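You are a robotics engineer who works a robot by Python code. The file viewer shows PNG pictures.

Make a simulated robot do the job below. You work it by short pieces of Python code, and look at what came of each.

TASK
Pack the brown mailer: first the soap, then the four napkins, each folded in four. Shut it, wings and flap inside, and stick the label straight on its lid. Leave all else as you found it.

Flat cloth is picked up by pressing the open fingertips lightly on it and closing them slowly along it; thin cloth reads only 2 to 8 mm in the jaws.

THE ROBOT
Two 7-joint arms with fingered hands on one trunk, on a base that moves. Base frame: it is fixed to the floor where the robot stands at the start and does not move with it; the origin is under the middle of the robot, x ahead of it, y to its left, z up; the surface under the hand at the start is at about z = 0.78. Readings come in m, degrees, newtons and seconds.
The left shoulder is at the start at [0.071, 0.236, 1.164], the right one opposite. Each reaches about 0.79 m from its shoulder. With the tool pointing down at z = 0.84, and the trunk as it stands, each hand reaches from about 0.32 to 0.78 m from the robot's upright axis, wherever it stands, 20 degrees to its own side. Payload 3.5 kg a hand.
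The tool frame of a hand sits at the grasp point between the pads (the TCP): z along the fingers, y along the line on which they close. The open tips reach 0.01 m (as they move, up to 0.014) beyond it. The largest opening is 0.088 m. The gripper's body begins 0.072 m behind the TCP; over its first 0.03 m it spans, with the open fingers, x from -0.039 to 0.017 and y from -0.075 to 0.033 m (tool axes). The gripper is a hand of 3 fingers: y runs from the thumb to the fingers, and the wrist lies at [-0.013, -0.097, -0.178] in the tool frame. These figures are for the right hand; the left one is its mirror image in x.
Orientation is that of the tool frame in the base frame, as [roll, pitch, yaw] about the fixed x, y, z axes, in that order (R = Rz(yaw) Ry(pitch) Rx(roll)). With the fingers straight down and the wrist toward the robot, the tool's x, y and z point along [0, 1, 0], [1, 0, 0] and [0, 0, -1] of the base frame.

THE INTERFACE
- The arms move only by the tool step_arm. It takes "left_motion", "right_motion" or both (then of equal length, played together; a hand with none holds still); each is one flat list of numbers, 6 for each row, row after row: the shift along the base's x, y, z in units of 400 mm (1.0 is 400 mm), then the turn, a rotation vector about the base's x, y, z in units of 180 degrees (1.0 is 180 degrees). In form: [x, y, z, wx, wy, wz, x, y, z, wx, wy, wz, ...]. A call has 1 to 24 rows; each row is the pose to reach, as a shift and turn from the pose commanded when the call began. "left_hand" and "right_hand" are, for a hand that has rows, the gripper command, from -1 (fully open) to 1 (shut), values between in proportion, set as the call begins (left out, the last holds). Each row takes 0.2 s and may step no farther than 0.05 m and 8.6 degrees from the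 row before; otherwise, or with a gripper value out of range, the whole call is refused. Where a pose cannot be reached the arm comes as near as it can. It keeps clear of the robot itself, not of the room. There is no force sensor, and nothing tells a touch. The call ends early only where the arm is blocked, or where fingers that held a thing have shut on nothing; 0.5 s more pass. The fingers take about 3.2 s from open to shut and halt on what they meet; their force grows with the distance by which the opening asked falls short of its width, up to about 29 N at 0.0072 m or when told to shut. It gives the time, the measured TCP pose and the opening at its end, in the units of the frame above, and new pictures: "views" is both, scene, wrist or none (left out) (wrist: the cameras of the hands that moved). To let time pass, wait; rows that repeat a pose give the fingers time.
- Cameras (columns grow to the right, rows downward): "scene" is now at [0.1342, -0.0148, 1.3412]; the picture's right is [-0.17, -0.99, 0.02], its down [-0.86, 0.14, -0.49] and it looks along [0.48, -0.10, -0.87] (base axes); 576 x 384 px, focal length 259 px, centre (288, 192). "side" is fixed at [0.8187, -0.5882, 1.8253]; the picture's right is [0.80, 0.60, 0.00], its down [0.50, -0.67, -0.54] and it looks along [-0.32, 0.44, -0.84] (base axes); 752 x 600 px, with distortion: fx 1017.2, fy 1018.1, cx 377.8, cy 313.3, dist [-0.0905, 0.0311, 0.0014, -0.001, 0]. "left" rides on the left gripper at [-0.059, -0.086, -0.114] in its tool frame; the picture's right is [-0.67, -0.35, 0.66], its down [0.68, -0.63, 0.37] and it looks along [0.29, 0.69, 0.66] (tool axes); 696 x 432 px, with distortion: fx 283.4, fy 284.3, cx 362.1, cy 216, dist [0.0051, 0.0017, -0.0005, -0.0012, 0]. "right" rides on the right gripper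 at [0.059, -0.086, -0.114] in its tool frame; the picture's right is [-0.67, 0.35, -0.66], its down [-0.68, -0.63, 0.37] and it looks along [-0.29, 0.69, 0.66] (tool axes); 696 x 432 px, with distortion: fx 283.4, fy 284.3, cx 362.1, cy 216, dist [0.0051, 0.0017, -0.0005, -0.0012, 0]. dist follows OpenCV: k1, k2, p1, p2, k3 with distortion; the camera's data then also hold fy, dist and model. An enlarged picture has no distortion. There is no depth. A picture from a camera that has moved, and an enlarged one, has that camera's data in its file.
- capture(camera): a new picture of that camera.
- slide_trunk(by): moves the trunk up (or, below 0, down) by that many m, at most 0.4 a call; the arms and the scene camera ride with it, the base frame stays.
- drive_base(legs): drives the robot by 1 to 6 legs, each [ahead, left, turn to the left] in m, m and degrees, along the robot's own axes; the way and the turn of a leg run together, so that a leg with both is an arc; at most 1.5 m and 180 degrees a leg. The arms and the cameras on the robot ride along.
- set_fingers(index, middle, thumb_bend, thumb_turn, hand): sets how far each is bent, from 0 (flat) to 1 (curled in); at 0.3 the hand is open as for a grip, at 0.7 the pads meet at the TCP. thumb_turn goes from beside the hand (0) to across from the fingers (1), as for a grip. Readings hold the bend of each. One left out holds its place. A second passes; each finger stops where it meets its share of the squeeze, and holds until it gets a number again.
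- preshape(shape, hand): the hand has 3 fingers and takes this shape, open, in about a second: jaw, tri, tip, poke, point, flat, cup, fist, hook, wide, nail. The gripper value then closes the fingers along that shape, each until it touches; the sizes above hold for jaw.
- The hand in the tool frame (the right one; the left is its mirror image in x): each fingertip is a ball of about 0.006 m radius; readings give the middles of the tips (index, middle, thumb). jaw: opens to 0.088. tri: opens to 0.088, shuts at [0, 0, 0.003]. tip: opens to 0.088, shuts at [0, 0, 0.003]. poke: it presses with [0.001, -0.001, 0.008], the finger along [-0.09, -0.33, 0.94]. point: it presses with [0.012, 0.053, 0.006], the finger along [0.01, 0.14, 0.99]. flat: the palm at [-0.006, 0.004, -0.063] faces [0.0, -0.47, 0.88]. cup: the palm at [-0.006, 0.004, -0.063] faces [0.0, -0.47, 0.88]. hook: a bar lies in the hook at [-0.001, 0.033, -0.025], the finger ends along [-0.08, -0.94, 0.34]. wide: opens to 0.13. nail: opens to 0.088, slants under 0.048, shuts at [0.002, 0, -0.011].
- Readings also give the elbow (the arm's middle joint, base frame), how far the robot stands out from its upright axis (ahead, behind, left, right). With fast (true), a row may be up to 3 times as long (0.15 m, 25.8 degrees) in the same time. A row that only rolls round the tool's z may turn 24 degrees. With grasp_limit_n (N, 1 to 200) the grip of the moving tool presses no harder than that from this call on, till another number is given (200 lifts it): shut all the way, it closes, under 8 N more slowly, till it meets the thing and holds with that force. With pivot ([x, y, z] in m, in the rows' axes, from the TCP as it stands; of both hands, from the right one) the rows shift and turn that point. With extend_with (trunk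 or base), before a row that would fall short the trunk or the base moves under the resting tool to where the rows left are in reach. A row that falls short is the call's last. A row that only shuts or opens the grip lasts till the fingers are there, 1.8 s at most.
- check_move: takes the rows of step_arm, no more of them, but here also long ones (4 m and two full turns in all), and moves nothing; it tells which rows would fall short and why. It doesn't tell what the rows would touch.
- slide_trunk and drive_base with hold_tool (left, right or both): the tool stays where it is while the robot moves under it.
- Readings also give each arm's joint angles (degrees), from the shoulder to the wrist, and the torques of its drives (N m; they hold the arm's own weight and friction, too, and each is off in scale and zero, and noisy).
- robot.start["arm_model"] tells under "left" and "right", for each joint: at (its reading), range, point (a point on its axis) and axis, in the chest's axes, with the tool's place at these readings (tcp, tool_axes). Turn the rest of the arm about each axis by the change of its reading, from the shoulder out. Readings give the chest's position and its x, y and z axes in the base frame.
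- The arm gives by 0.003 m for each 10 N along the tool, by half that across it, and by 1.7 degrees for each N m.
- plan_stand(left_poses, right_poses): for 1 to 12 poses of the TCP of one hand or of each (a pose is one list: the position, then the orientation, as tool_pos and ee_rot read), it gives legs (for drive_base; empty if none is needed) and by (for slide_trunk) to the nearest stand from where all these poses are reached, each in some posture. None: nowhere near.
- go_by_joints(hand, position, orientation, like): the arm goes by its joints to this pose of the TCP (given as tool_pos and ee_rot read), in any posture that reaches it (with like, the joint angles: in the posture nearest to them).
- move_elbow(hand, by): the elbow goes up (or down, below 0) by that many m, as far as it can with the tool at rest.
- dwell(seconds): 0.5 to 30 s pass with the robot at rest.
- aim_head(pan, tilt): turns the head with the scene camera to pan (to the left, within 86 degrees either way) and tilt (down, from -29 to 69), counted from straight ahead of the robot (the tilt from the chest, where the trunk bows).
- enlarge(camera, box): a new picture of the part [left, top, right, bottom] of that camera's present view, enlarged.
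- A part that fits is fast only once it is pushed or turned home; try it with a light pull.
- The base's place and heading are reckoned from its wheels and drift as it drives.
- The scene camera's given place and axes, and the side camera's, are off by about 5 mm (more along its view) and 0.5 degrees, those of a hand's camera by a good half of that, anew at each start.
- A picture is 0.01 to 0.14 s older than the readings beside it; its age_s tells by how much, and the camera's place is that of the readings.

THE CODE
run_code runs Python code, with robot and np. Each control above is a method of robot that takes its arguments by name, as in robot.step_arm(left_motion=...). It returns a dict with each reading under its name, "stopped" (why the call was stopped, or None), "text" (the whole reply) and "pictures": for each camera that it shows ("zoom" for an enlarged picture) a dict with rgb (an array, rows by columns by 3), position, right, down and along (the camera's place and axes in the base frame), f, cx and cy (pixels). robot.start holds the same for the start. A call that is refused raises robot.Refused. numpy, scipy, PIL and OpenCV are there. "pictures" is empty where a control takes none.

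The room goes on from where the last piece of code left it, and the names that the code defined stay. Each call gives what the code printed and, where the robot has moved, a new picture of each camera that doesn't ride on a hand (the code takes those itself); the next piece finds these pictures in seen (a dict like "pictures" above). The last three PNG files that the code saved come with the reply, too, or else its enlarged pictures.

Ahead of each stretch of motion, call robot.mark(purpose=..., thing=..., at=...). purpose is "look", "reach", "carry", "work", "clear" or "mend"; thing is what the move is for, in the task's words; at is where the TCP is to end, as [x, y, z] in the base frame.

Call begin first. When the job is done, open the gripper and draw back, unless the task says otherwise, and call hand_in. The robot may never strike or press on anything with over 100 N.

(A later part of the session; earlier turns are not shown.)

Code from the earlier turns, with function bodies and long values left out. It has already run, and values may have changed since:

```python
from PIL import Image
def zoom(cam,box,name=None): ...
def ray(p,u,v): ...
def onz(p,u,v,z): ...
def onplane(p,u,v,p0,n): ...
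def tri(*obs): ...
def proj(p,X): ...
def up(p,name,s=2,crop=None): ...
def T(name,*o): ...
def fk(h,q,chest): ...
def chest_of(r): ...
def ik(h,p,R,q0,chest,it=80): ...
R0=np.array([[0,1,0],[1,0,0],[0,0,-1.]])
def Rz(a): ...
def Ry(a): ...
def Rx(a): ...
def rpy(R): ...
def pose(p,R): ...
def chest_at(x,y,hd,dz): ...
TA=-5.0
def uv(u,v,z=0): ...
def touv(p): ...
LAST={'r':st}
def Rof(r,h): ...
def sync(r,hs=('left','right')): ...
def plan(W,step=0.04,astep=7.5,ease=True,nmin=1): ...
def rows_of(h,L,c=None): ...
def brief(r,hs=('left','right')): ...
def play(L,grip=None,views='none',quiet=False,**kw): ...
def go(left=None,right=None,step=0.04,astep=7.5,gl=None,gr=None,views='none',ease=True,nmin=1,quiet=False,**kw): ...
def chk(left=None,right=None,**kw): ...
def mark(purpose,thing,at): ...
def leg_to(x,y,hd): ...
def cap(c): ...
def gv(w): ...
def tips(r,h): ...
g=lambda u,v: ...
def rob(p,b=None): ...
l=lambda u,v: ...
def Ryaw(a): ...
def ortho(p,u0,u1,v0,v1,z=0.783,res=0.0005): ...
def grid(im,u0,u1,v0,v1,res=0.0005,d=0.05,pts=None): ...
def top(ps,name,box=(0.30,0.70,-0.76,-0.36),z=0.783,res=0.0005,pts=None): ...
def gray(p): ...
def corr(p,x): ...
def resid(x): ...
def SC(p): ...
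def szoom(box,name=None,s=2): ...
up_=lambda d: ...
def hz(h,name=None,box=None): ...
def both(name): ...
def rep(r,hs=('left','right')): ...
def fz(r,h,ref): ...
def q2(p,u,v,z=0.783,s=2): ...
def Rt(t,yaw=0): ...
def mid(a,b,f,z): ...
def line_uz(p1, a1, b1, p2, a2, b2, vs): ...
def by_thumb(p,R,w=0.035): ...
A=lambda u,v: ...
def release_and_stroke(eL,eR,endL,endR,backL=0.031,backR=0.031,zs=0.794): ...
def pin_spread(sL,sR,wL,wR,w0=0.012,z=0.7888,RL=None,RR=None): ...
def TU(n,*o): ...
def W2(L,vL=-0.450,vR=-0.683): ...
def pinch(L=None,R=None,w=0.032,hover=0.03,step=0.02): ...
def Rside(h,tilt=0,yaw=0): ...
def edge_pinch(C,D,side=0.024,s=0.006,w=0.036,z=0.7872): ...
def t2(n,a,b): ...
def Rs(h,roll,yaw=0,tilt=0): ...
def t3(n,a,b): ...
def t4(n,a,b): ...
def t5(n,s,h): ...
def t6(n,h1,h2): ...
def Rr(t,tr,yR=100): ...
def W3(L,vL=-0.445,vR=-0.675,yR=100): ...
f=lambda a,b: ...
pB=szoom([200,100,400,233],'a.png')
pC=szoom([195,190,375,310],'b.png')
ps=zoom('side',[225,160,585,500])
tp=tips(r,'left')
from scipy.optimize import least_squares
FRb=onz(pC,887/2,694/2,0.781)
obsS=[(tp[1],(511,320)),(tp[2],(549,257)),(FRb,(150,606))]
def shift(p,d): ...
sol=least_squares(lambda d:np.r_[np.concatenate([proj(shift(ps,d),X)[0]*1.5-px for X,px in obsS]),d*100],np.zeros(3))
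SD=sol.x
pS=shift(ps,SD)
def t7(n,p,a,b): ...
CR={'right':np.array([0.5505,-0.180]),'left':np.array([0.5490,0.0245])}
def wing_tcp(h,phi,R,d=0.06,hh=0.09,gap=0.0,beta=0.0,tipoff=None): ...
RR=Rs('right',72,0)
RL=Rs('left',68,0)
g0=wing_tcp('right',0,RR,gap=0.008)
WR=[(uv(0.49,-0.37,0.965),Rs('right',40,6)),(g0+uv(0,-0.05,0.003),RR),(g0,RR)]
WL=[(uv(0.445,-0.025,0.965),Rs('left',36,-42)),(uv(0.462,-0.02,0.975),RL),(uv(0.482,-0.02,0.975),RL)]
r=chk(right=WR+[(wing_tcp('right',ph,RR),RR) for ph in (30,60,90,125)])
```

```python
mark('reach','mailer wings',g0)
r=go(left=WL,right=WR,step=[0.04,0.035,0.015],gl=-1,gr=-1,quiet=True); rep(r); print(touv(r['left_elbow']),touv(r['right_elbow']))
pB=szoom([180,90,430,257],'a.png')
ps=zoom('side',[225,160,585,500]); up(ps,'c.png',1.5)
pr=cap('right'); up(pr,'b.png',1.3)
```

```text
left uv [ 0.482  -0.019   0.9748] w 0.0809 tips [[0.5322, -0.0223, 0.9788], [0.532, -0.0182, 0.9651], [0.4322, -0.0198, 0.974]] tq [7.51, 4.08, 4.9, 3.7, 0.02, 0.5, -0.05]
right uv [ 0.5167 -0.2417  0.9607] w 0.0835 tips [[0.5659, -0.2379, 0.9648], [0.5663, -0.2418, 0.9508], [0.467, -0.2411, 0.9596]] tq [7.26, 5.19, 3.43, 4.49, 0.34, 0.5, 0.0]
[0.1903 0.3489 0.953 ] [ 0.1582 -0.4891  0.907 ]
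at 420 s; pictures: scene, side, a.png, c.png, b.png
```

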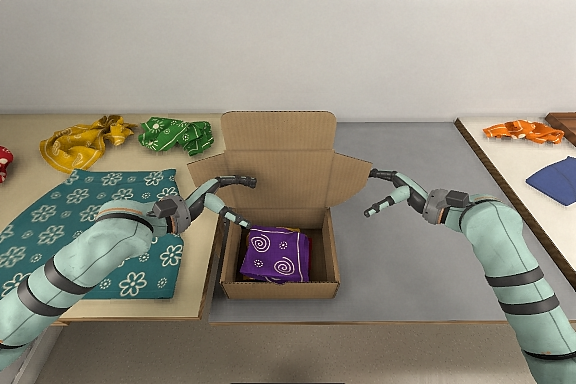

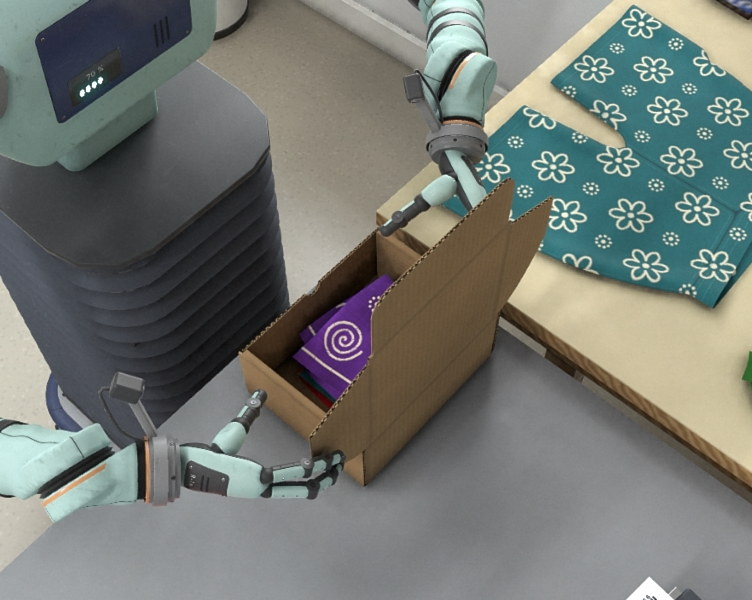

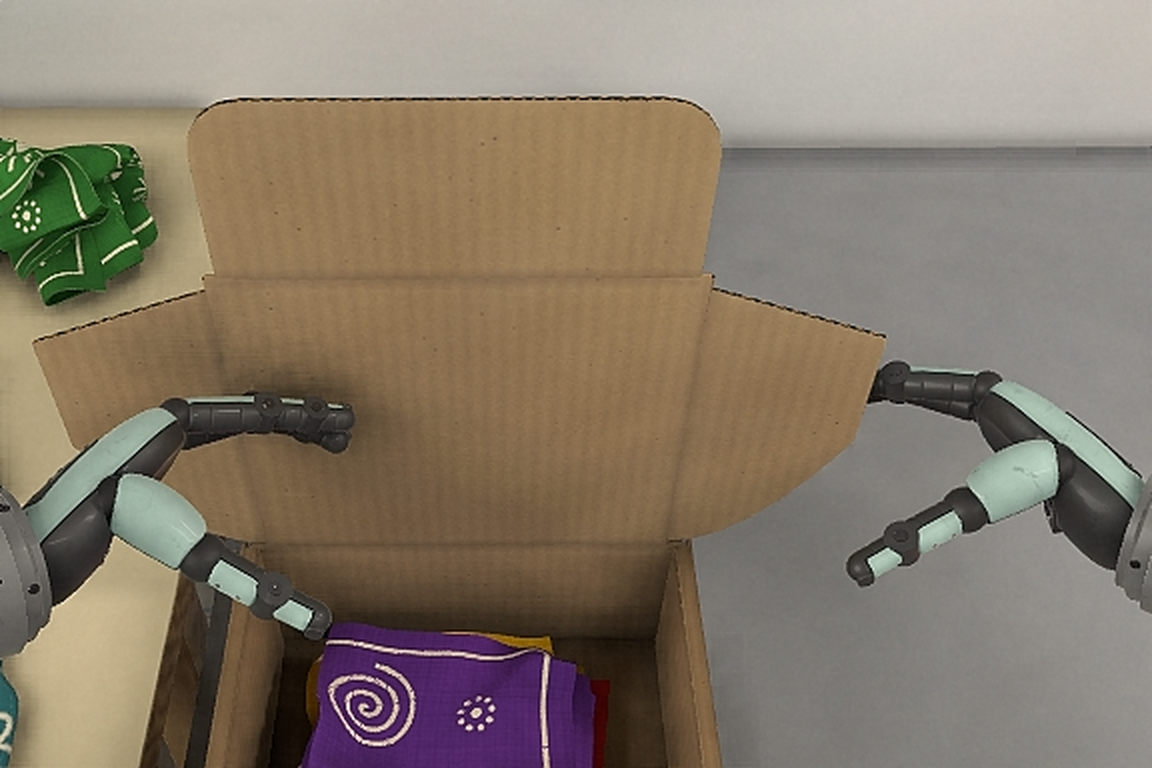

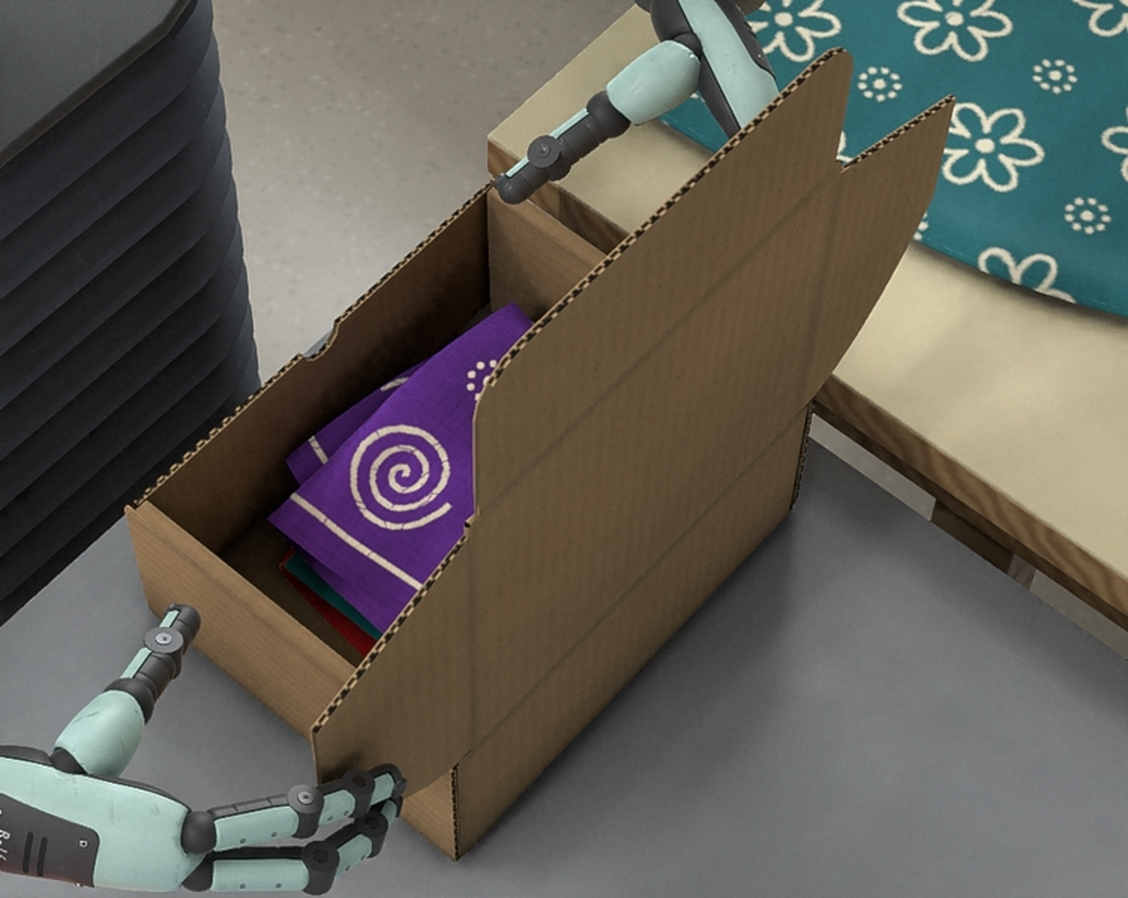

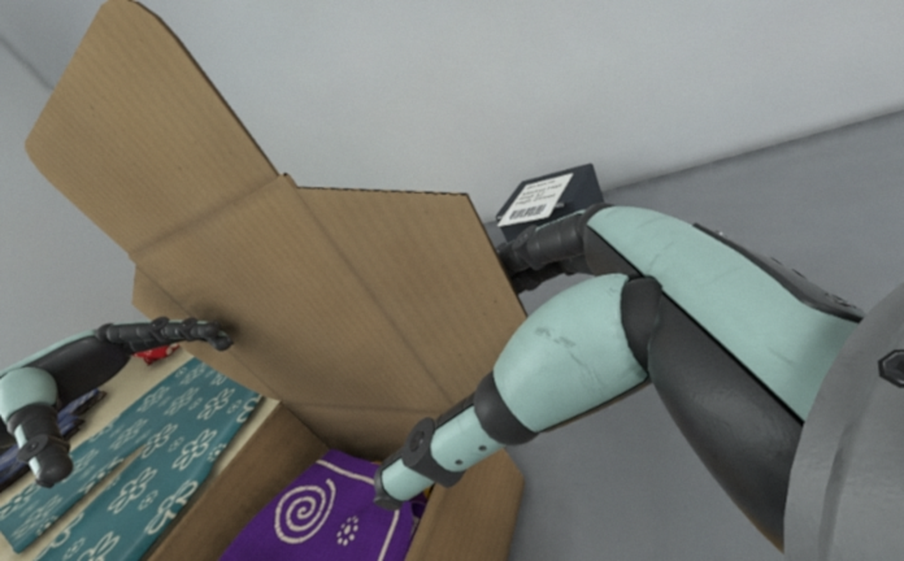

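```python
mark('work','mailer wings',wing_tcp('right',120,RR))
r=go(right=[(wing_tcp('right',ph,RR),RR) for ph in (0,18,35)],step=0.01,quiet=True); rep(r)
pB=szoom([180,90,430,310],'a.png')
ps=zoom('side',[225,160,585,500]); up(ps,'c.png',1.5)
```

```text
left uv [ 0.4819 -0.0192  0.9749] w 0.0809 tips [[0.5321, -0.0225, 0.9789], [0.532, -0.0193, 0.9654], [0.4321, -0.02, 0.9741]] tq [7.61, 4.22, 5.07, 3.56, -0.06, 0.54, -0.05]
right uv [ 0.4731 -0.2352  0.9612] w 0.0829 tips [[0.5206, -0.2319, 0.965], [0.5227, -0.2354, 0.9513], [0.4222, -0.2333, 0.9613]] tq [6.55, 4.63, 3.03, 4.33, 0.42, 0.47, -0.04]
at 422 s; pictures: scene, side, a.png, c.png
```

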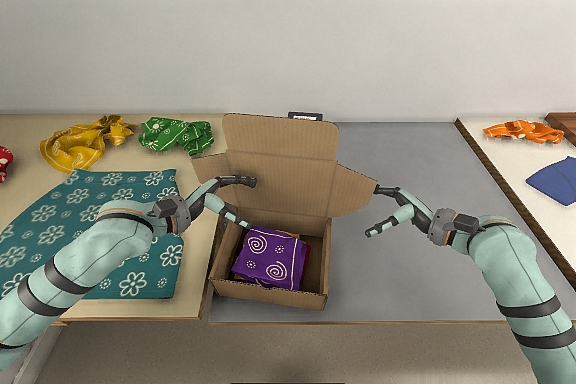

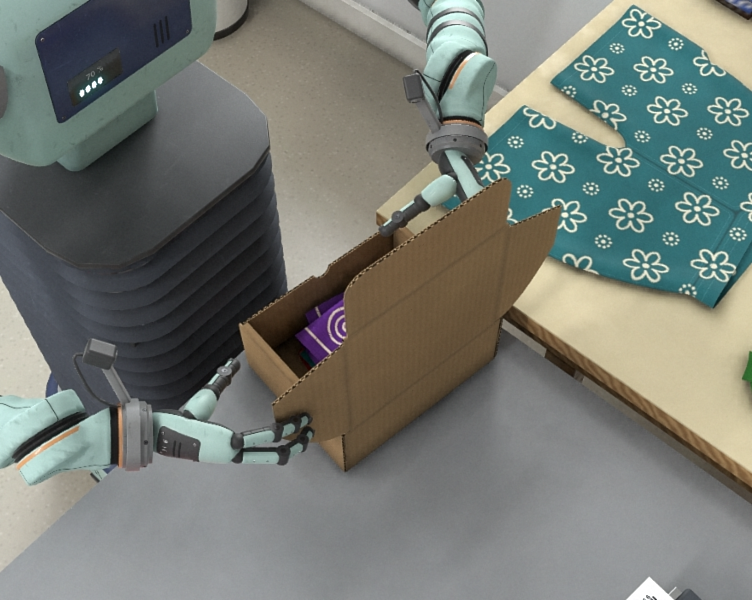

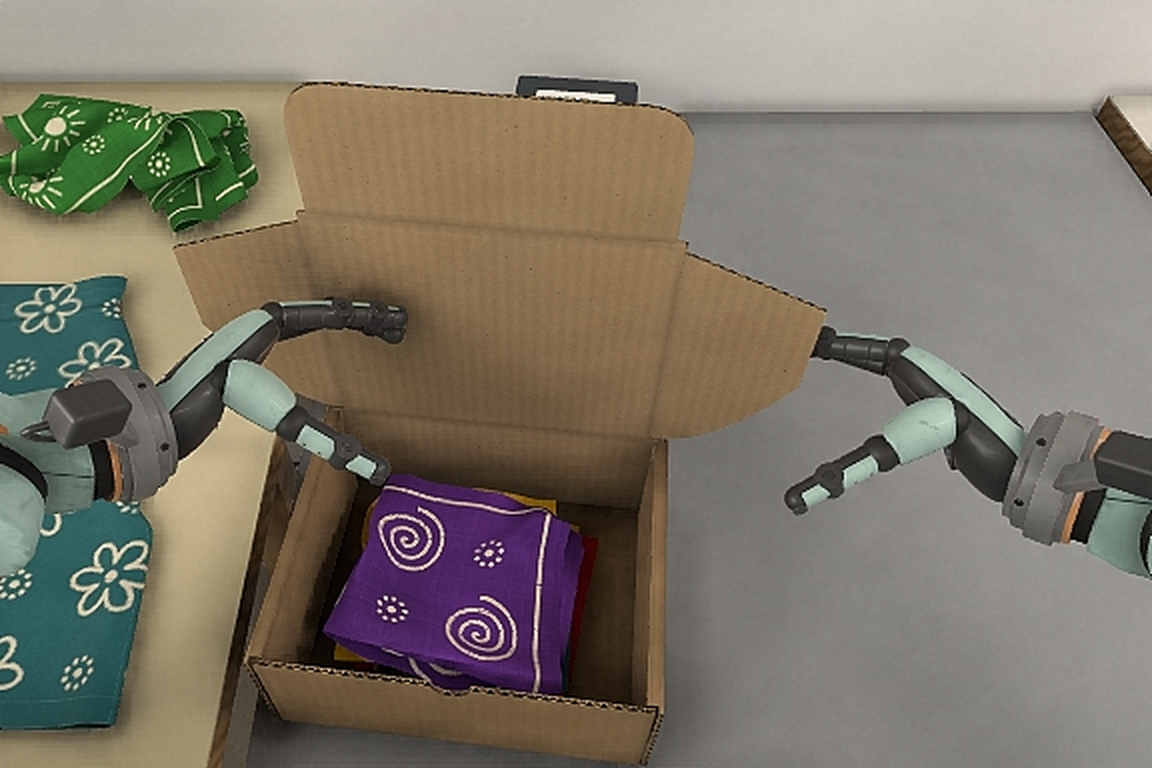

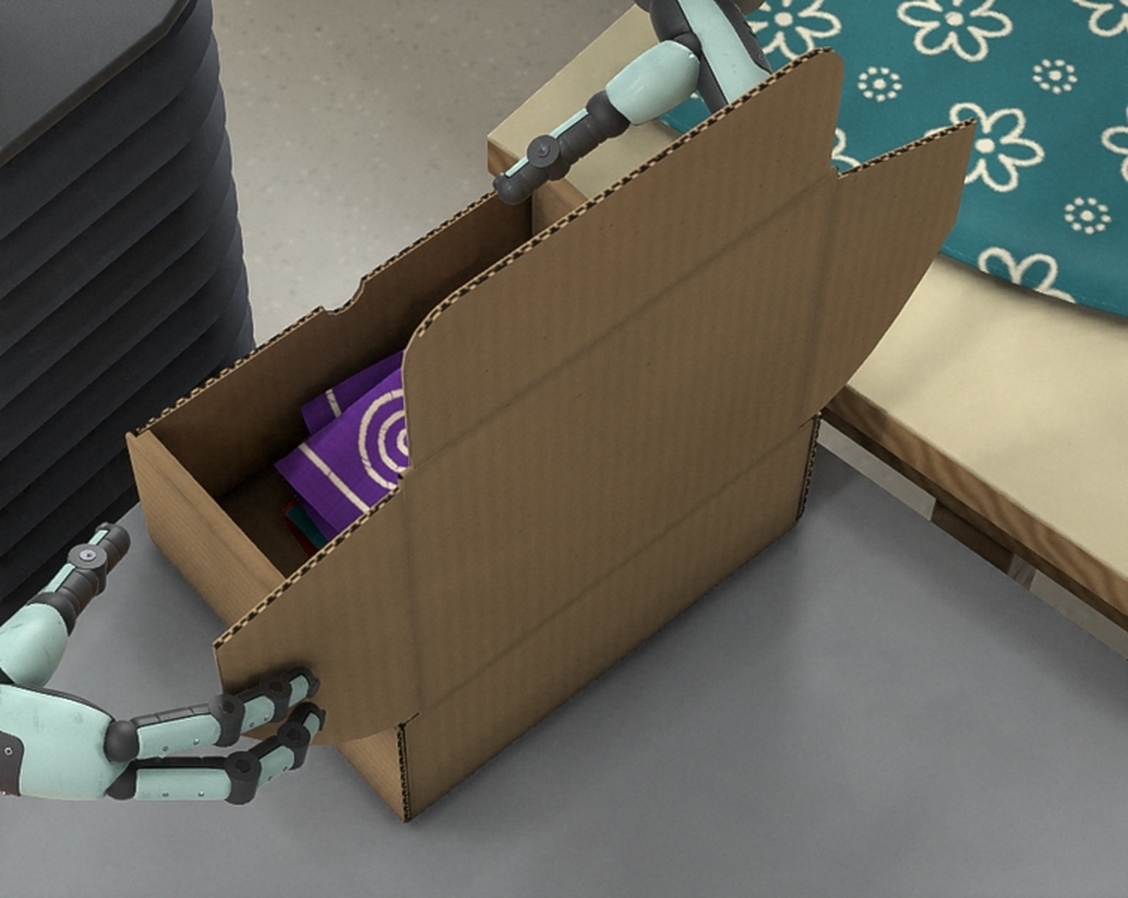

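```python
pC=szoom([190,200,370,320],'b.png')
pD=szoom([180,100,390,240],'a.png')
ps=zoom('side',[225,160,585,500]); pS=shift(ps,SD)
pr=cap('right'); up(pr,'c.png',1.3)
```

```text
at 426 s; pictures: b.png, a.png, c.png
```

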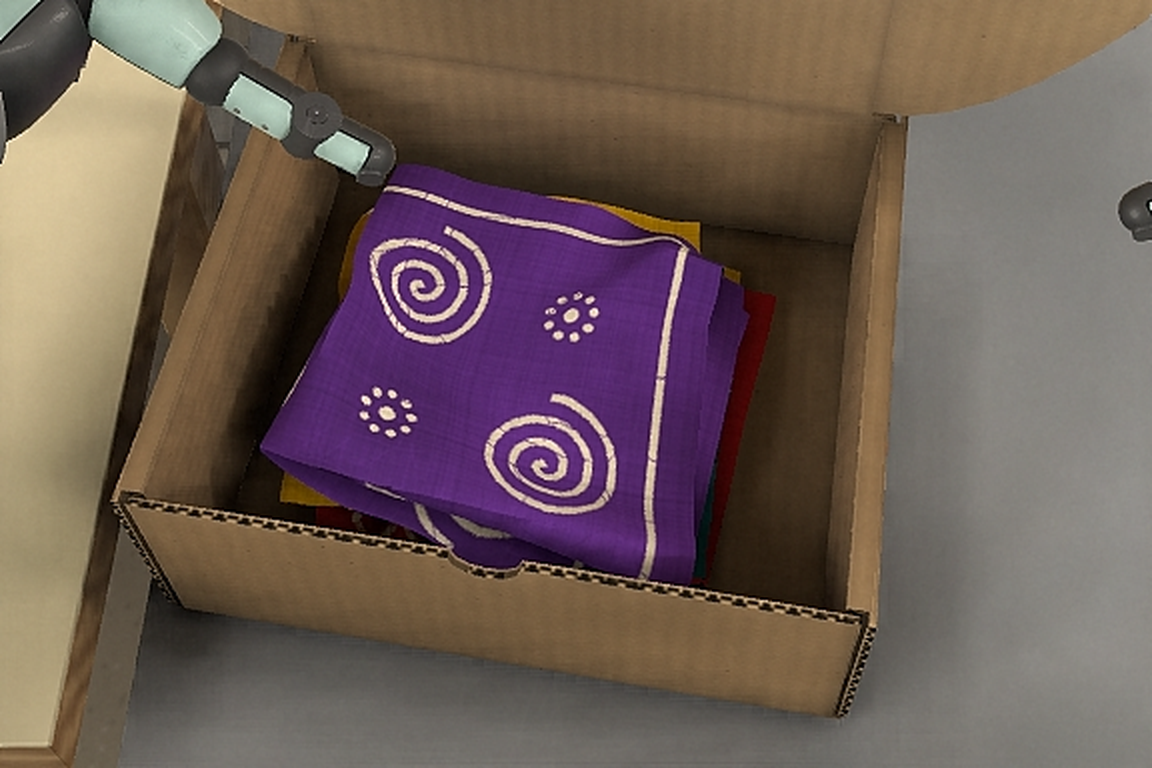

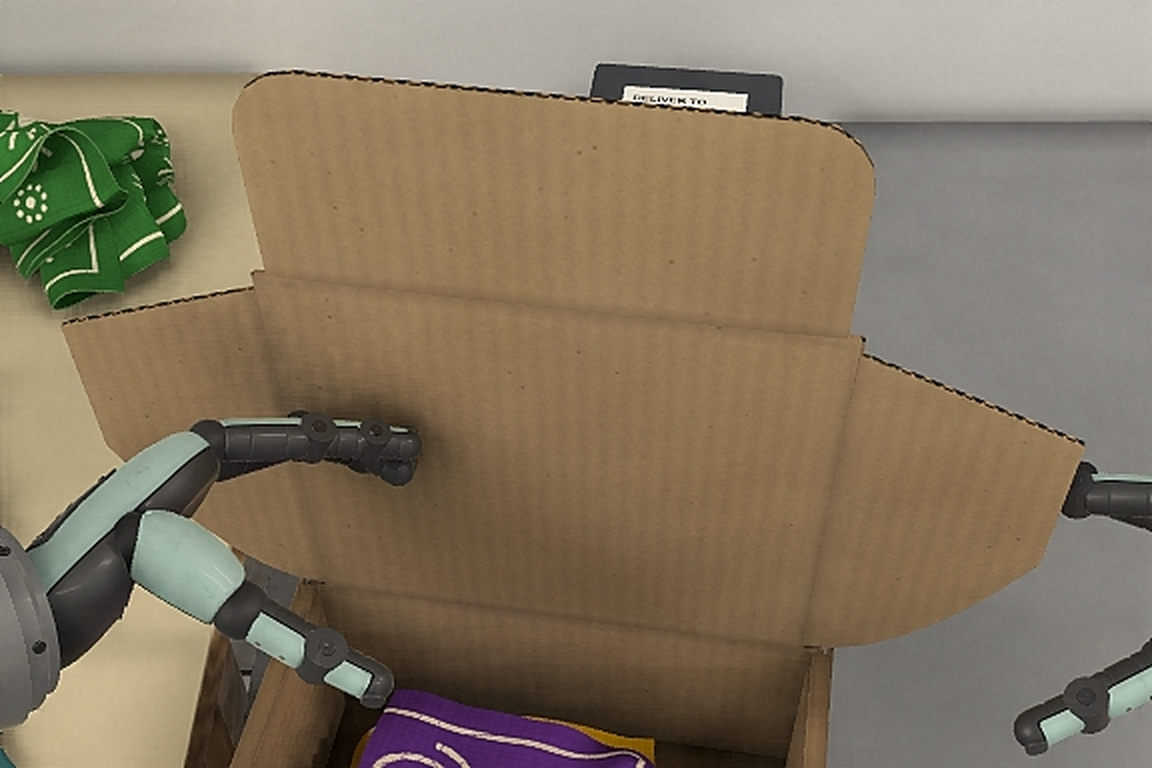

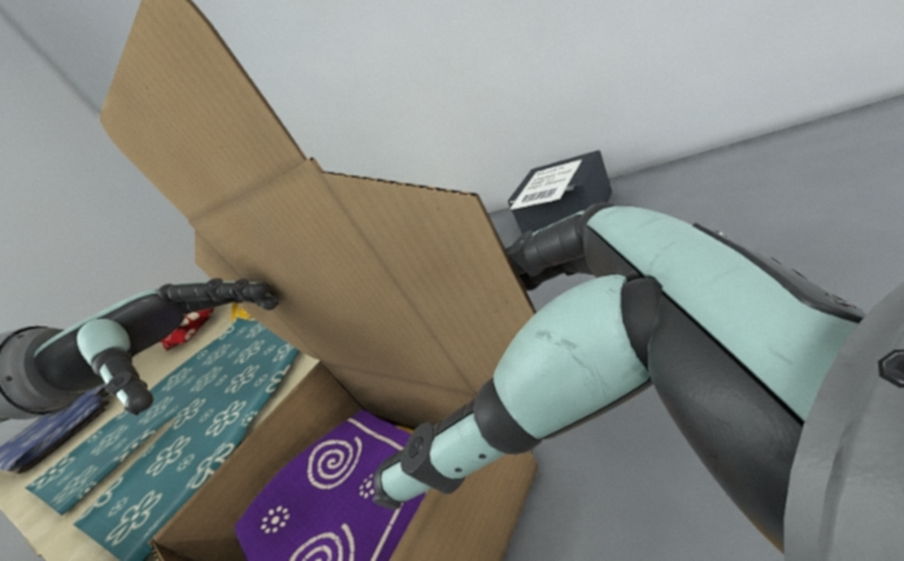

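```python
print('bottom FL',q2(pC,182,607,0.781),'FR',q2(pC,846,718,0.781))
print('rim FL',q2(pC,112,501,0.869),'FR',q2(pC,877,627,0.869),'BR',q2(pC,907,118,0.869),'BL',q2(pC,287,36,0.869))
t7('wingR tip',pD,(1084,442),(215,648)); t7('wingL tip',pD,(62,324),(975,123)); t7('lid top R',pD,(864,338),(399,477)); t7('lid top L',pD,(252,271),(836,172)); t7('rim BR',pC,(907,118),(401,726)); t7('rim FR',pC,(877,627),(126,436))
for n,px in dict(wR=(1084,442),wL=(62,324)).items(): print(n,q2(pD,*px,1.008))
for n,px in dict(tR=(864,338),tL=(252,271)).items(): print(n,q2(pD,*px,1.044))
print('table left edge',q2(pC,120,760,0.781),q2(pC,152,575,0.781))
```

```text
bottom FL [0.3759 0.0585 0.781 ] FR [ 0.3407 -0.1648  0.781 ]
rim FL [0.3765 0.0623 0.869 ] FR [ 0.34   -0.1644  0.869 ] BR [ 0.5178 -0.1925  0.869 ] BL [0.5537 0.0337 0.869 ]
wingR tip [ 0.504  -0.2585  1.0087] [0.0015, 0.0015]
wingL tip [0.5644 0.1045 1.0086] [0.0037, 0.0037]
lid top R [ 0.5188 -0.1798  1.0426] [0.0, 0.0]
lid top L [0.5514 0.0259 1.0436] [0.0022, 0.0022]
rim BR [ 0.5213 -0.1916  0.8655] [0.0019, 0.0019]
rim FR [ 0.3403 -0.1658  0.8664] [0.0012, 0.0012]
wR [ 0.5055 -0.2576  1.008 ]
wL [0.5622 0.1006 1.008 ]
tR [ 0.5172 -0.1794  1.044 ]
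tL [0.5492 0.0234 1.044 ]
table left edge [0.3274 0.0699 0.781 ] [0.3867 0.0708 0.781 ]
at 426 s; pictures: none, as the robot has not moved
```

```python
def wing_pose(h,c,psi,phi,lead,d=0.047,hh=0.105,beta=0.0,half=0.1025,roll=88):
    # c: middle of the main hinge (u,v); psi: yaw of the box; phi: fold of the wing; beta: forward lean of the lid
    s=-1 if h=='right' else 1; p=np.radians(phi)
    x=np.array([-d*np.sin(p),s*(half+d*np.cos(p)),hh]); B=Rz(psi)@Ry(-beta)
    X=B@x; R=Rz(TA)@B@Rz(s*(phi+lead))@Rx(-s*roll)@R0
    return uv(c[0]+X[0],c[1]+X[1],0.868+X[2])-R@np.array([0,-0.001,0.003]),R
c0=(0.5343,-0.078); psi0=-9.0
gR=wing_pose('right',c0,psi0,0,14); gL=wing_pose('left',c0,psi0,0,14)
print(touv(gR[0]),touv(gL[0]))
WL=[(uv(0.474,0.05,0.975),Rs('left',76,0)),(uv(0.495,0.128,0.974),gL[1]),(uv(0.553,0.125,0.973),gL[1]),gL]
m=(uv(0.503,-0.238,0.968),Rs('right',82,-12))
WR=[m,gR,gR,gR]
r=chk(left=WL,right=WR)
c1=(0.555,-0.082)
seq=[(0,14),(0,27),(15,29),(35,28),(60,4),(85,-20),(100,-33)]
r=chk(left=WL+[wing_pose('left',c1,0,*x) for x in seq],right=WR+[wing_pose('right',c1,0,*x) for x in seq])
```

```text
[ 0.5107 -0.2288  0.9731] [0.5584 0.0727 0.9731]
9 rows; ['every row is in reach']
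18 rows; ['every row is in reach']
at 428 s; pictures: scene, side
```

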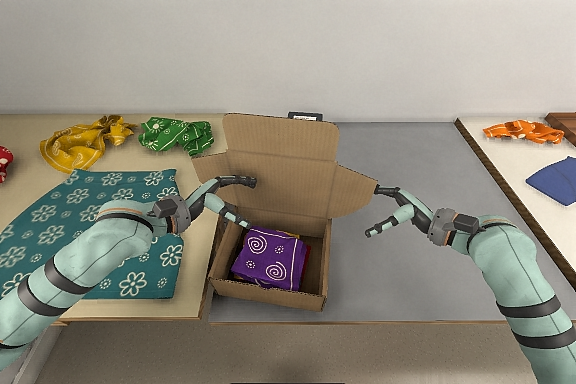

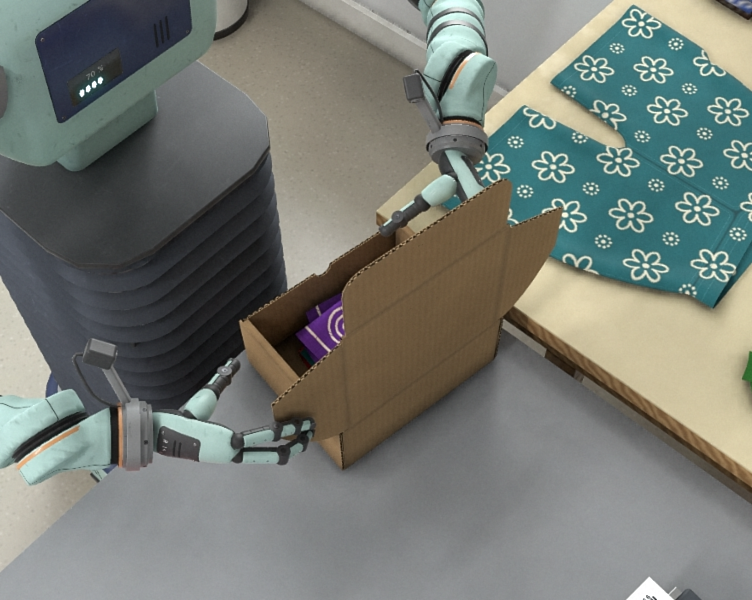

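```python
c0=(0.533,-0.078); psi0=-9.6
gR=wing_pose('right',c0,psi0,0,14); gL=wing_pose('left',c0,psi0,0,14)
WL=[(uv(0.474,0.05,0.975),Rs('left',76,0)),(uv(0.495,0.128,0.974),gL[1]),(uv(0.553,0.125,0.973),gL[1]),gL]
WR=[m,gR,gR,gR]
mark('reach','mailer wings',gL[0])
r=go(left=WL,right=WR,step=[0.025,0.03,0.025,0.018],gl=gv(0.032),gr=gv(0.032),quiet=True); rep(r)
pD=szoom([160,100,410,320],'a.png')
a,b=hz('left',None,[230,110,530,400]),hz('right',None,[190,110,490,400]); Image.fromarray(np.hstack([a['rgb'],b['rgb']])).save('b.png')
ps=zoom('side',[225,160,585,500]); pS=shift(ps,SD); up(ps,'c.png',1.5)
```

```text
left uv [0.5588 0.0737 0.9728] w 0.0319 tips [[0.5808, 0.0713, 0.9779], [0.5811, 0.0731, 0.9638], [0.5372, 0.0697, 0.9722]] tq [8.55, 6.15, 5.08, 4.08, 0.2, 0.37, -0.05]
right uv [ 0.5078 -0.2285  0.9731] w 0.0313 tips [[0.5297, -0.234, 0.9783], [0.5293, -0.2347, 0.9625], [0.4874, -0.2177, 0.9726]] tq [4.58, 1.6, 1.26, 5.37, 0.21, 0.52, 0.01]
at 430 s; pictures: scene, side, a.png, b.png, c.png
```

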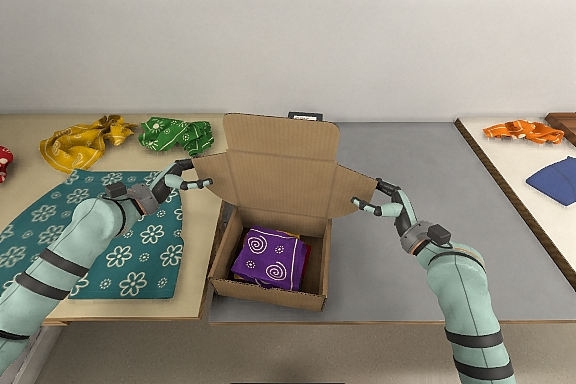

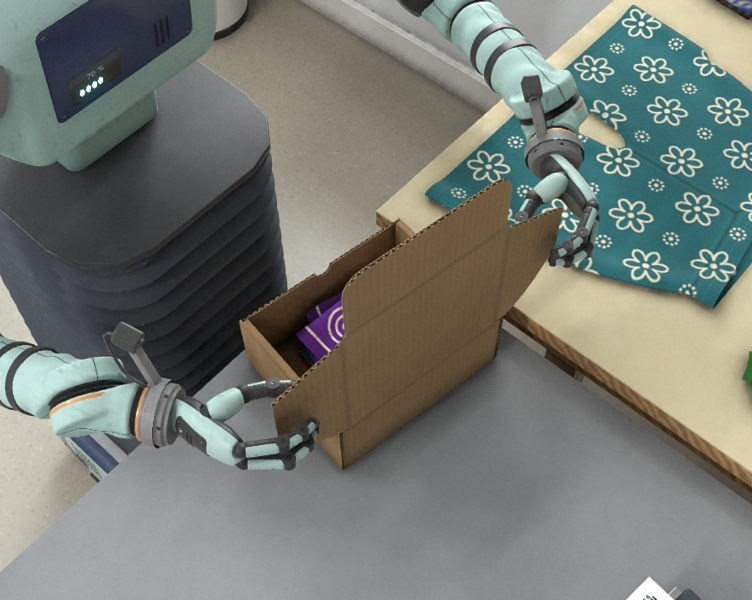

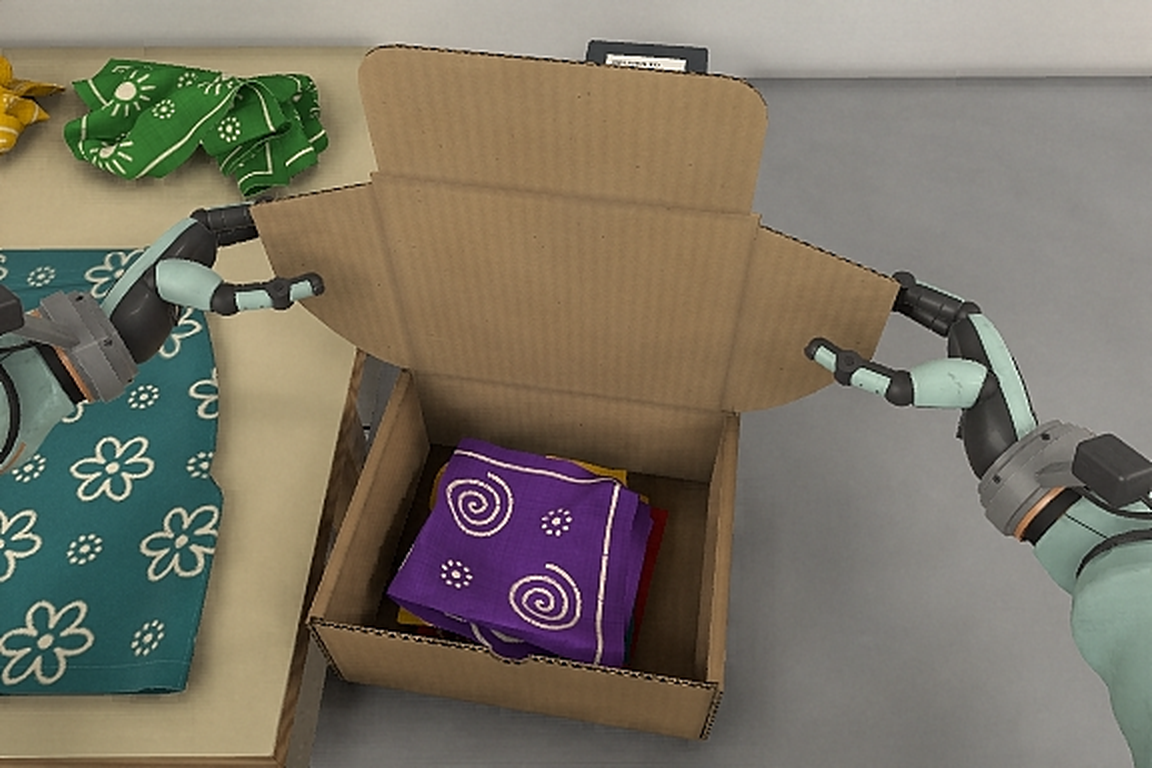

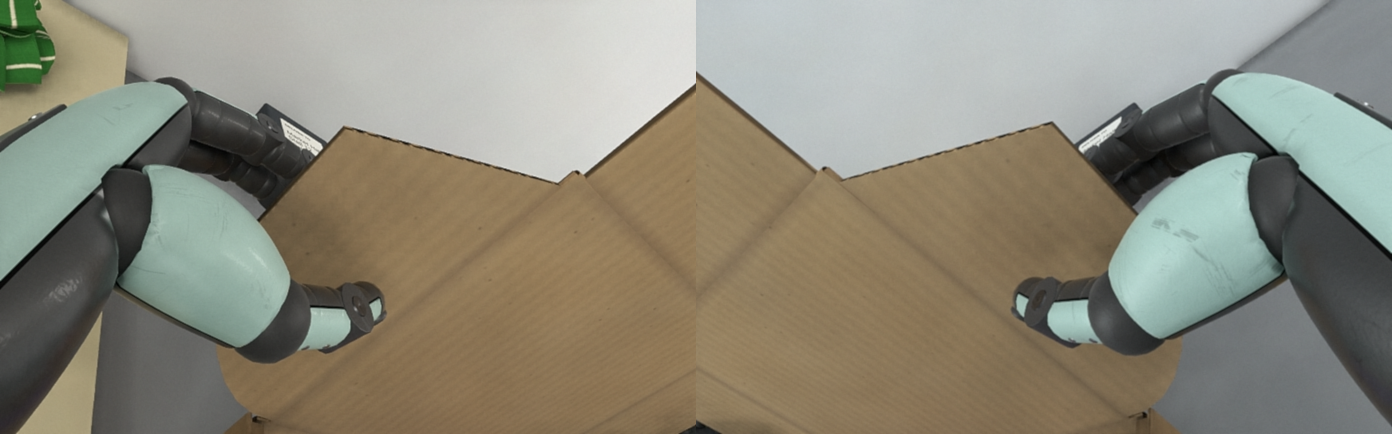

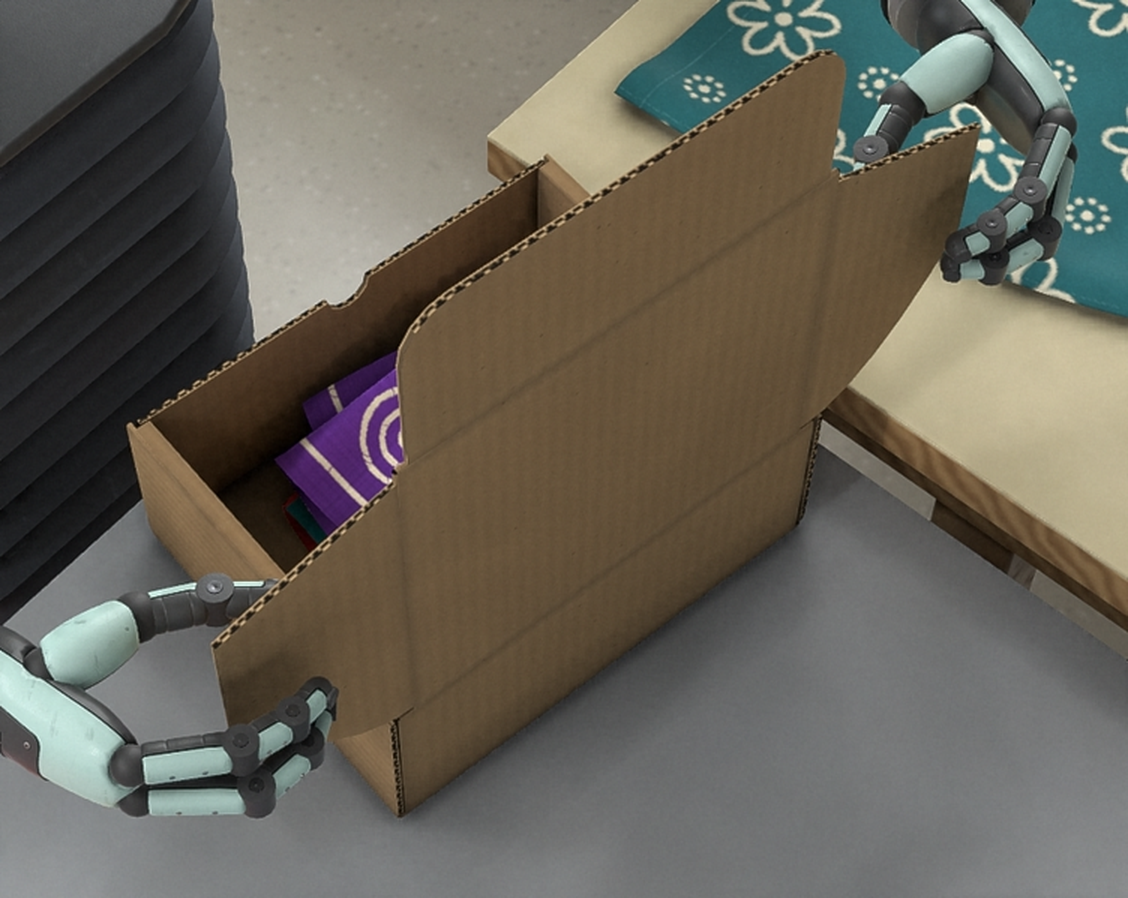

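```python
mark('work','mailer wings',gR[0])
for _ in range(2):
    r=go(left=[gL],right=[gR],gl=1,gr=1,quiet=True,grasp_limit_n=7)
    if max(r['left_width'],r['right_width'])<0.006: break
rep(r); print(r['left_fingertips'],r['right_fingertips'])
ref0=r
c1=(0.556,-0.083)
mark('mend','mailer',wing_pose('right',c1,0,0,14)[0])
r=go(left=[wing_pose('left',c1,0,0,14)],right=[wing_pose('right',c1,0,0,14)],step=0.007,quiet=True); rep(r)
pD=szoom([160,100,410,320],'a.png')
ps=zoom('side',[225,160,585,500]); pS=shift(ps,SD); up(ps,'c.png',1.5)
```

```text
left uv [0.5586 0.0738 0.973 ] w 0.0 tips [[0.5632, 0.0698, 0.9783], [0.5632, 0.0708, 0.9623], [0.5519, 0.0713, 0.9731]] tq [7.98, 5.49, 5.75, 3.27, 0.26, 0.4, -0.04]
right uv [ 0.5077 -0.2281  0.9733] w 0.0 tips [[0.5102, -0.2259, 0.9771], [0.5112, -0.2278, 0.9632], [0.4993, -0.2221, 0.9737]] tq [4.97, 1.53, 1.63, 4.96, 0.13, 0.51, -0.04]
[[-0.0055, 0.0043, 0.0041], [0.0106, 0.0044, 0.0037], [-0.0002, -0.0069, 0.0019]] [[0.0039, 0.0014, 0.0029], [-0.01, 0.0031, 0.002], [0.0005, -0.0101, 0.0021]]
left uv [0.5567 0.0709 0.9728] w 0.0 tips [[0.5618, 0.0683, 0.9785], [0.5618, 0.0687, 0.9621], [0.5505, 0.0674, 0.9729]] tq [8.02, 5.8, 6.21, 3.7, -0.07, 0.34, -0.04]
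right uv [ 0.5566 -0.2353  0.9734] w 0.0 tips [[0.5587, -0.2327, 0.9772], [0.56, -0.2344, 0.9633], [0.5473, -0.2299, 0.9733]] tq [7.46, 3.27, 3.18, 5.3, 0.15, 0.52, 0.03]
at 435 s; pictures: scene, side, a.png, c.png
```

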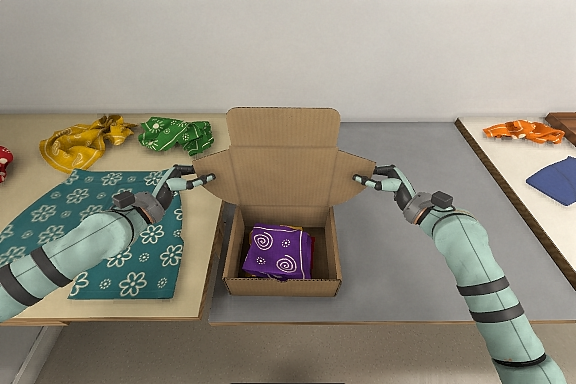

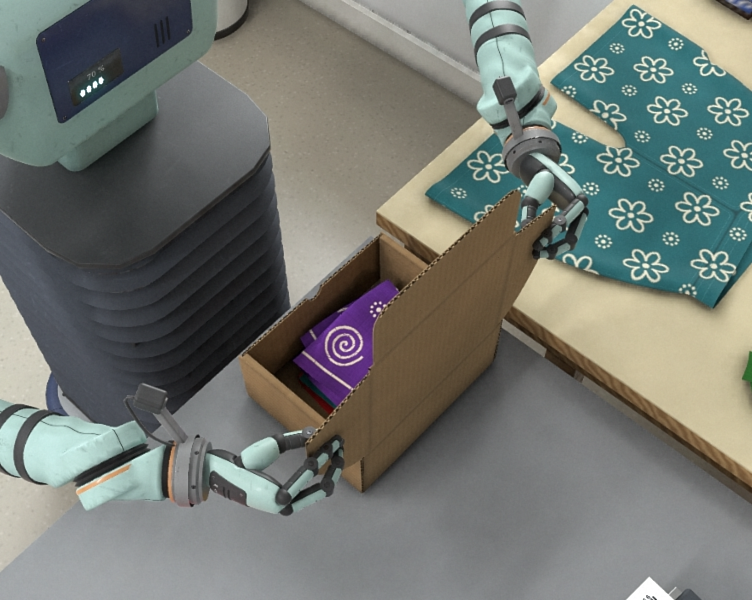

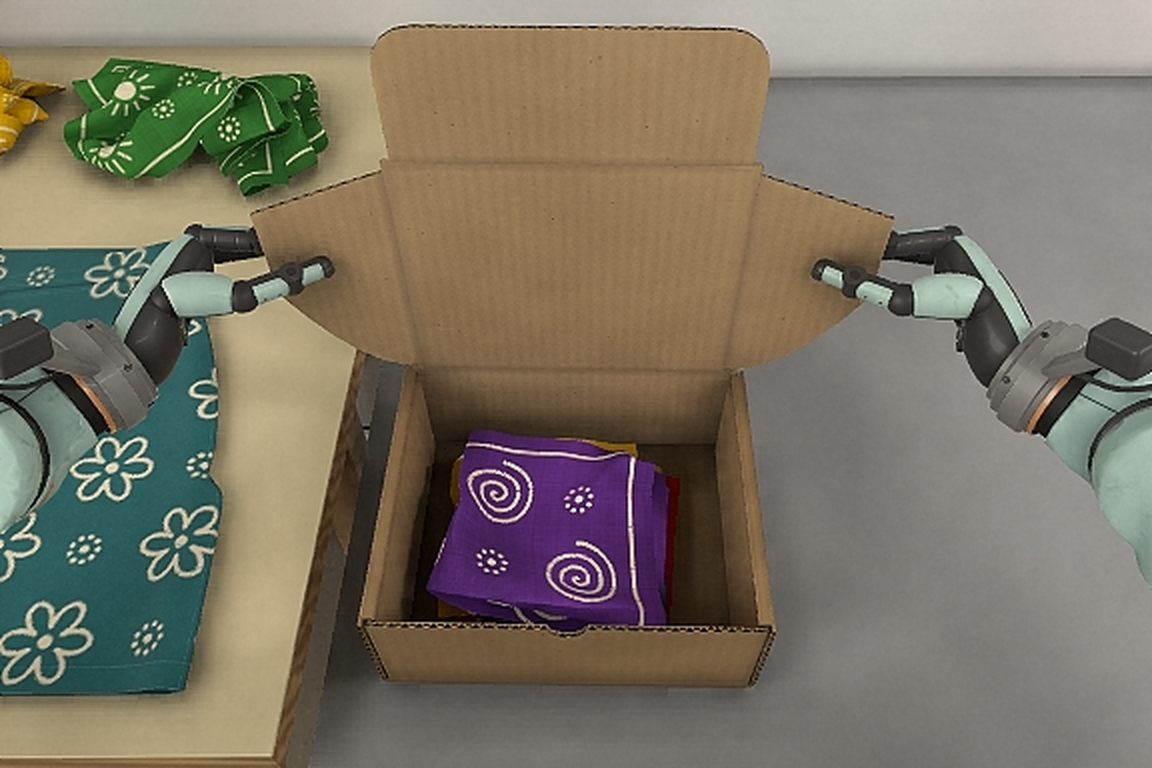

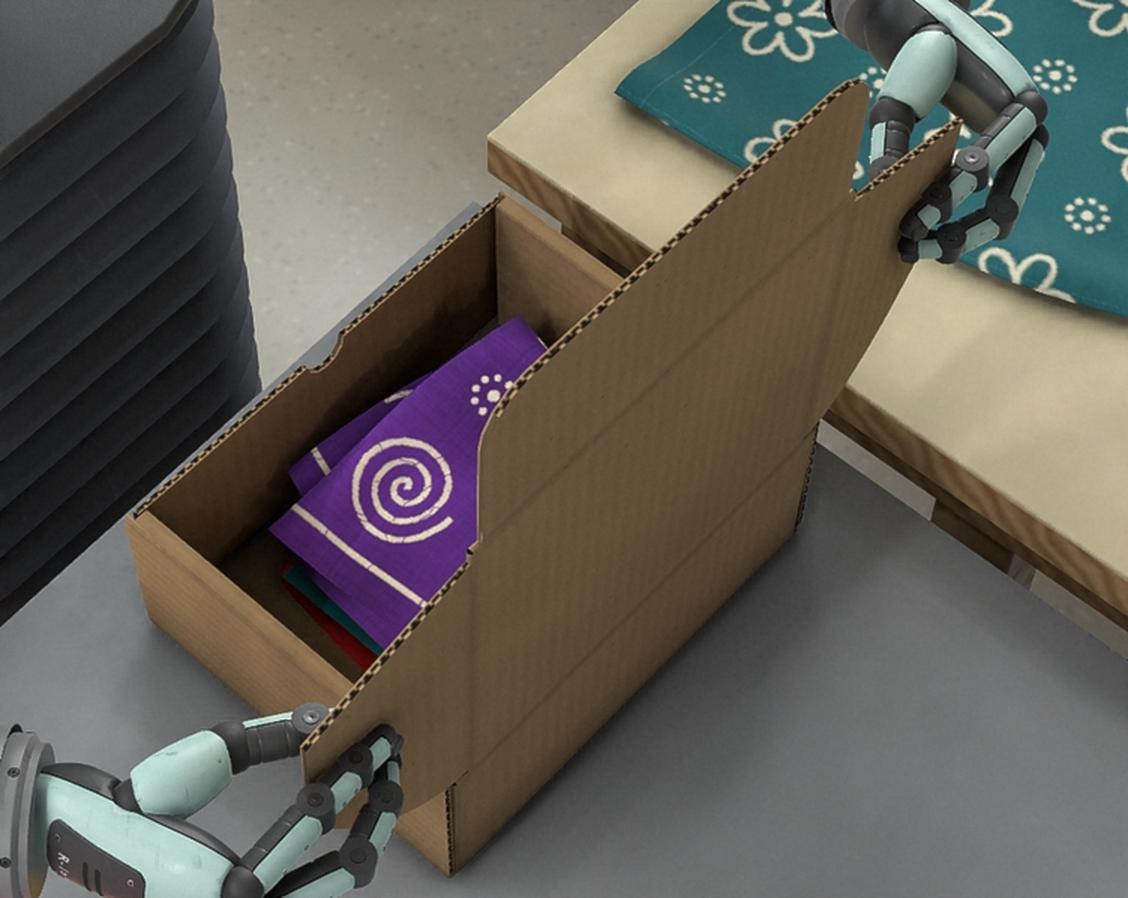

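```python
def wings(seq,c=None,**k):
    c=c or c1
    return dict(left=[wing_pose('left',c,0,*x,**k) for x in seq],right=[wing_pose('right',c,0,*x,**k) for x in seq])
mark('work','mailer wings',wing_pose('right',c1,0,98,-32)[0])
r=go(**wings([(1,28),(10,33),(25,33)]),step=0.008,astep=4.5,quiet=True,gl=1,gr=1,grasp_limit_n=12); rep(r); print(r['left_fingertips'],r['right_fingertips'])
pD=szoom([160,100,410,320],'a.png')
ps=zoom('side',[225,160,585,500]); pS=shift(ps,SD); up(ps,'c.png',1.5)
```

```text
left uv [0.5339 0.0639 0.9721] w 0.0 tips [[0.5383, 0.064, 0.9771], [0.5372, 0.0657, 0.9632], [0.533, 0.0558, 0.9709]] tq [6.08, 5.32, 5.8, 1.87, -0.7, 0.99, -0.02]
right uv [ 0.5344 -0.2294  0.9733] w 0.0 tips [[0.5366, -0.2267, 0.9794], [0.5367, -0.2302, 0.9642], [0.5312, -0.2182, 0.9731]] tq [5.16, 0.1, 4.23, 5.6, -1.28, -0.86, 0.14]
[[-0.0051, 0.0025, 0.0034], [0.0088, 0.0034, 0.0022], [0.001, -0.0073, 0.0037]] [[0.0062, -0.0011, 0.0031], [-0.009, 0.0019, 0.0018], [-0.0001, -0.0112, 0.0033]]
at 439 s; pictures: scene, side, a.png, c.png
```

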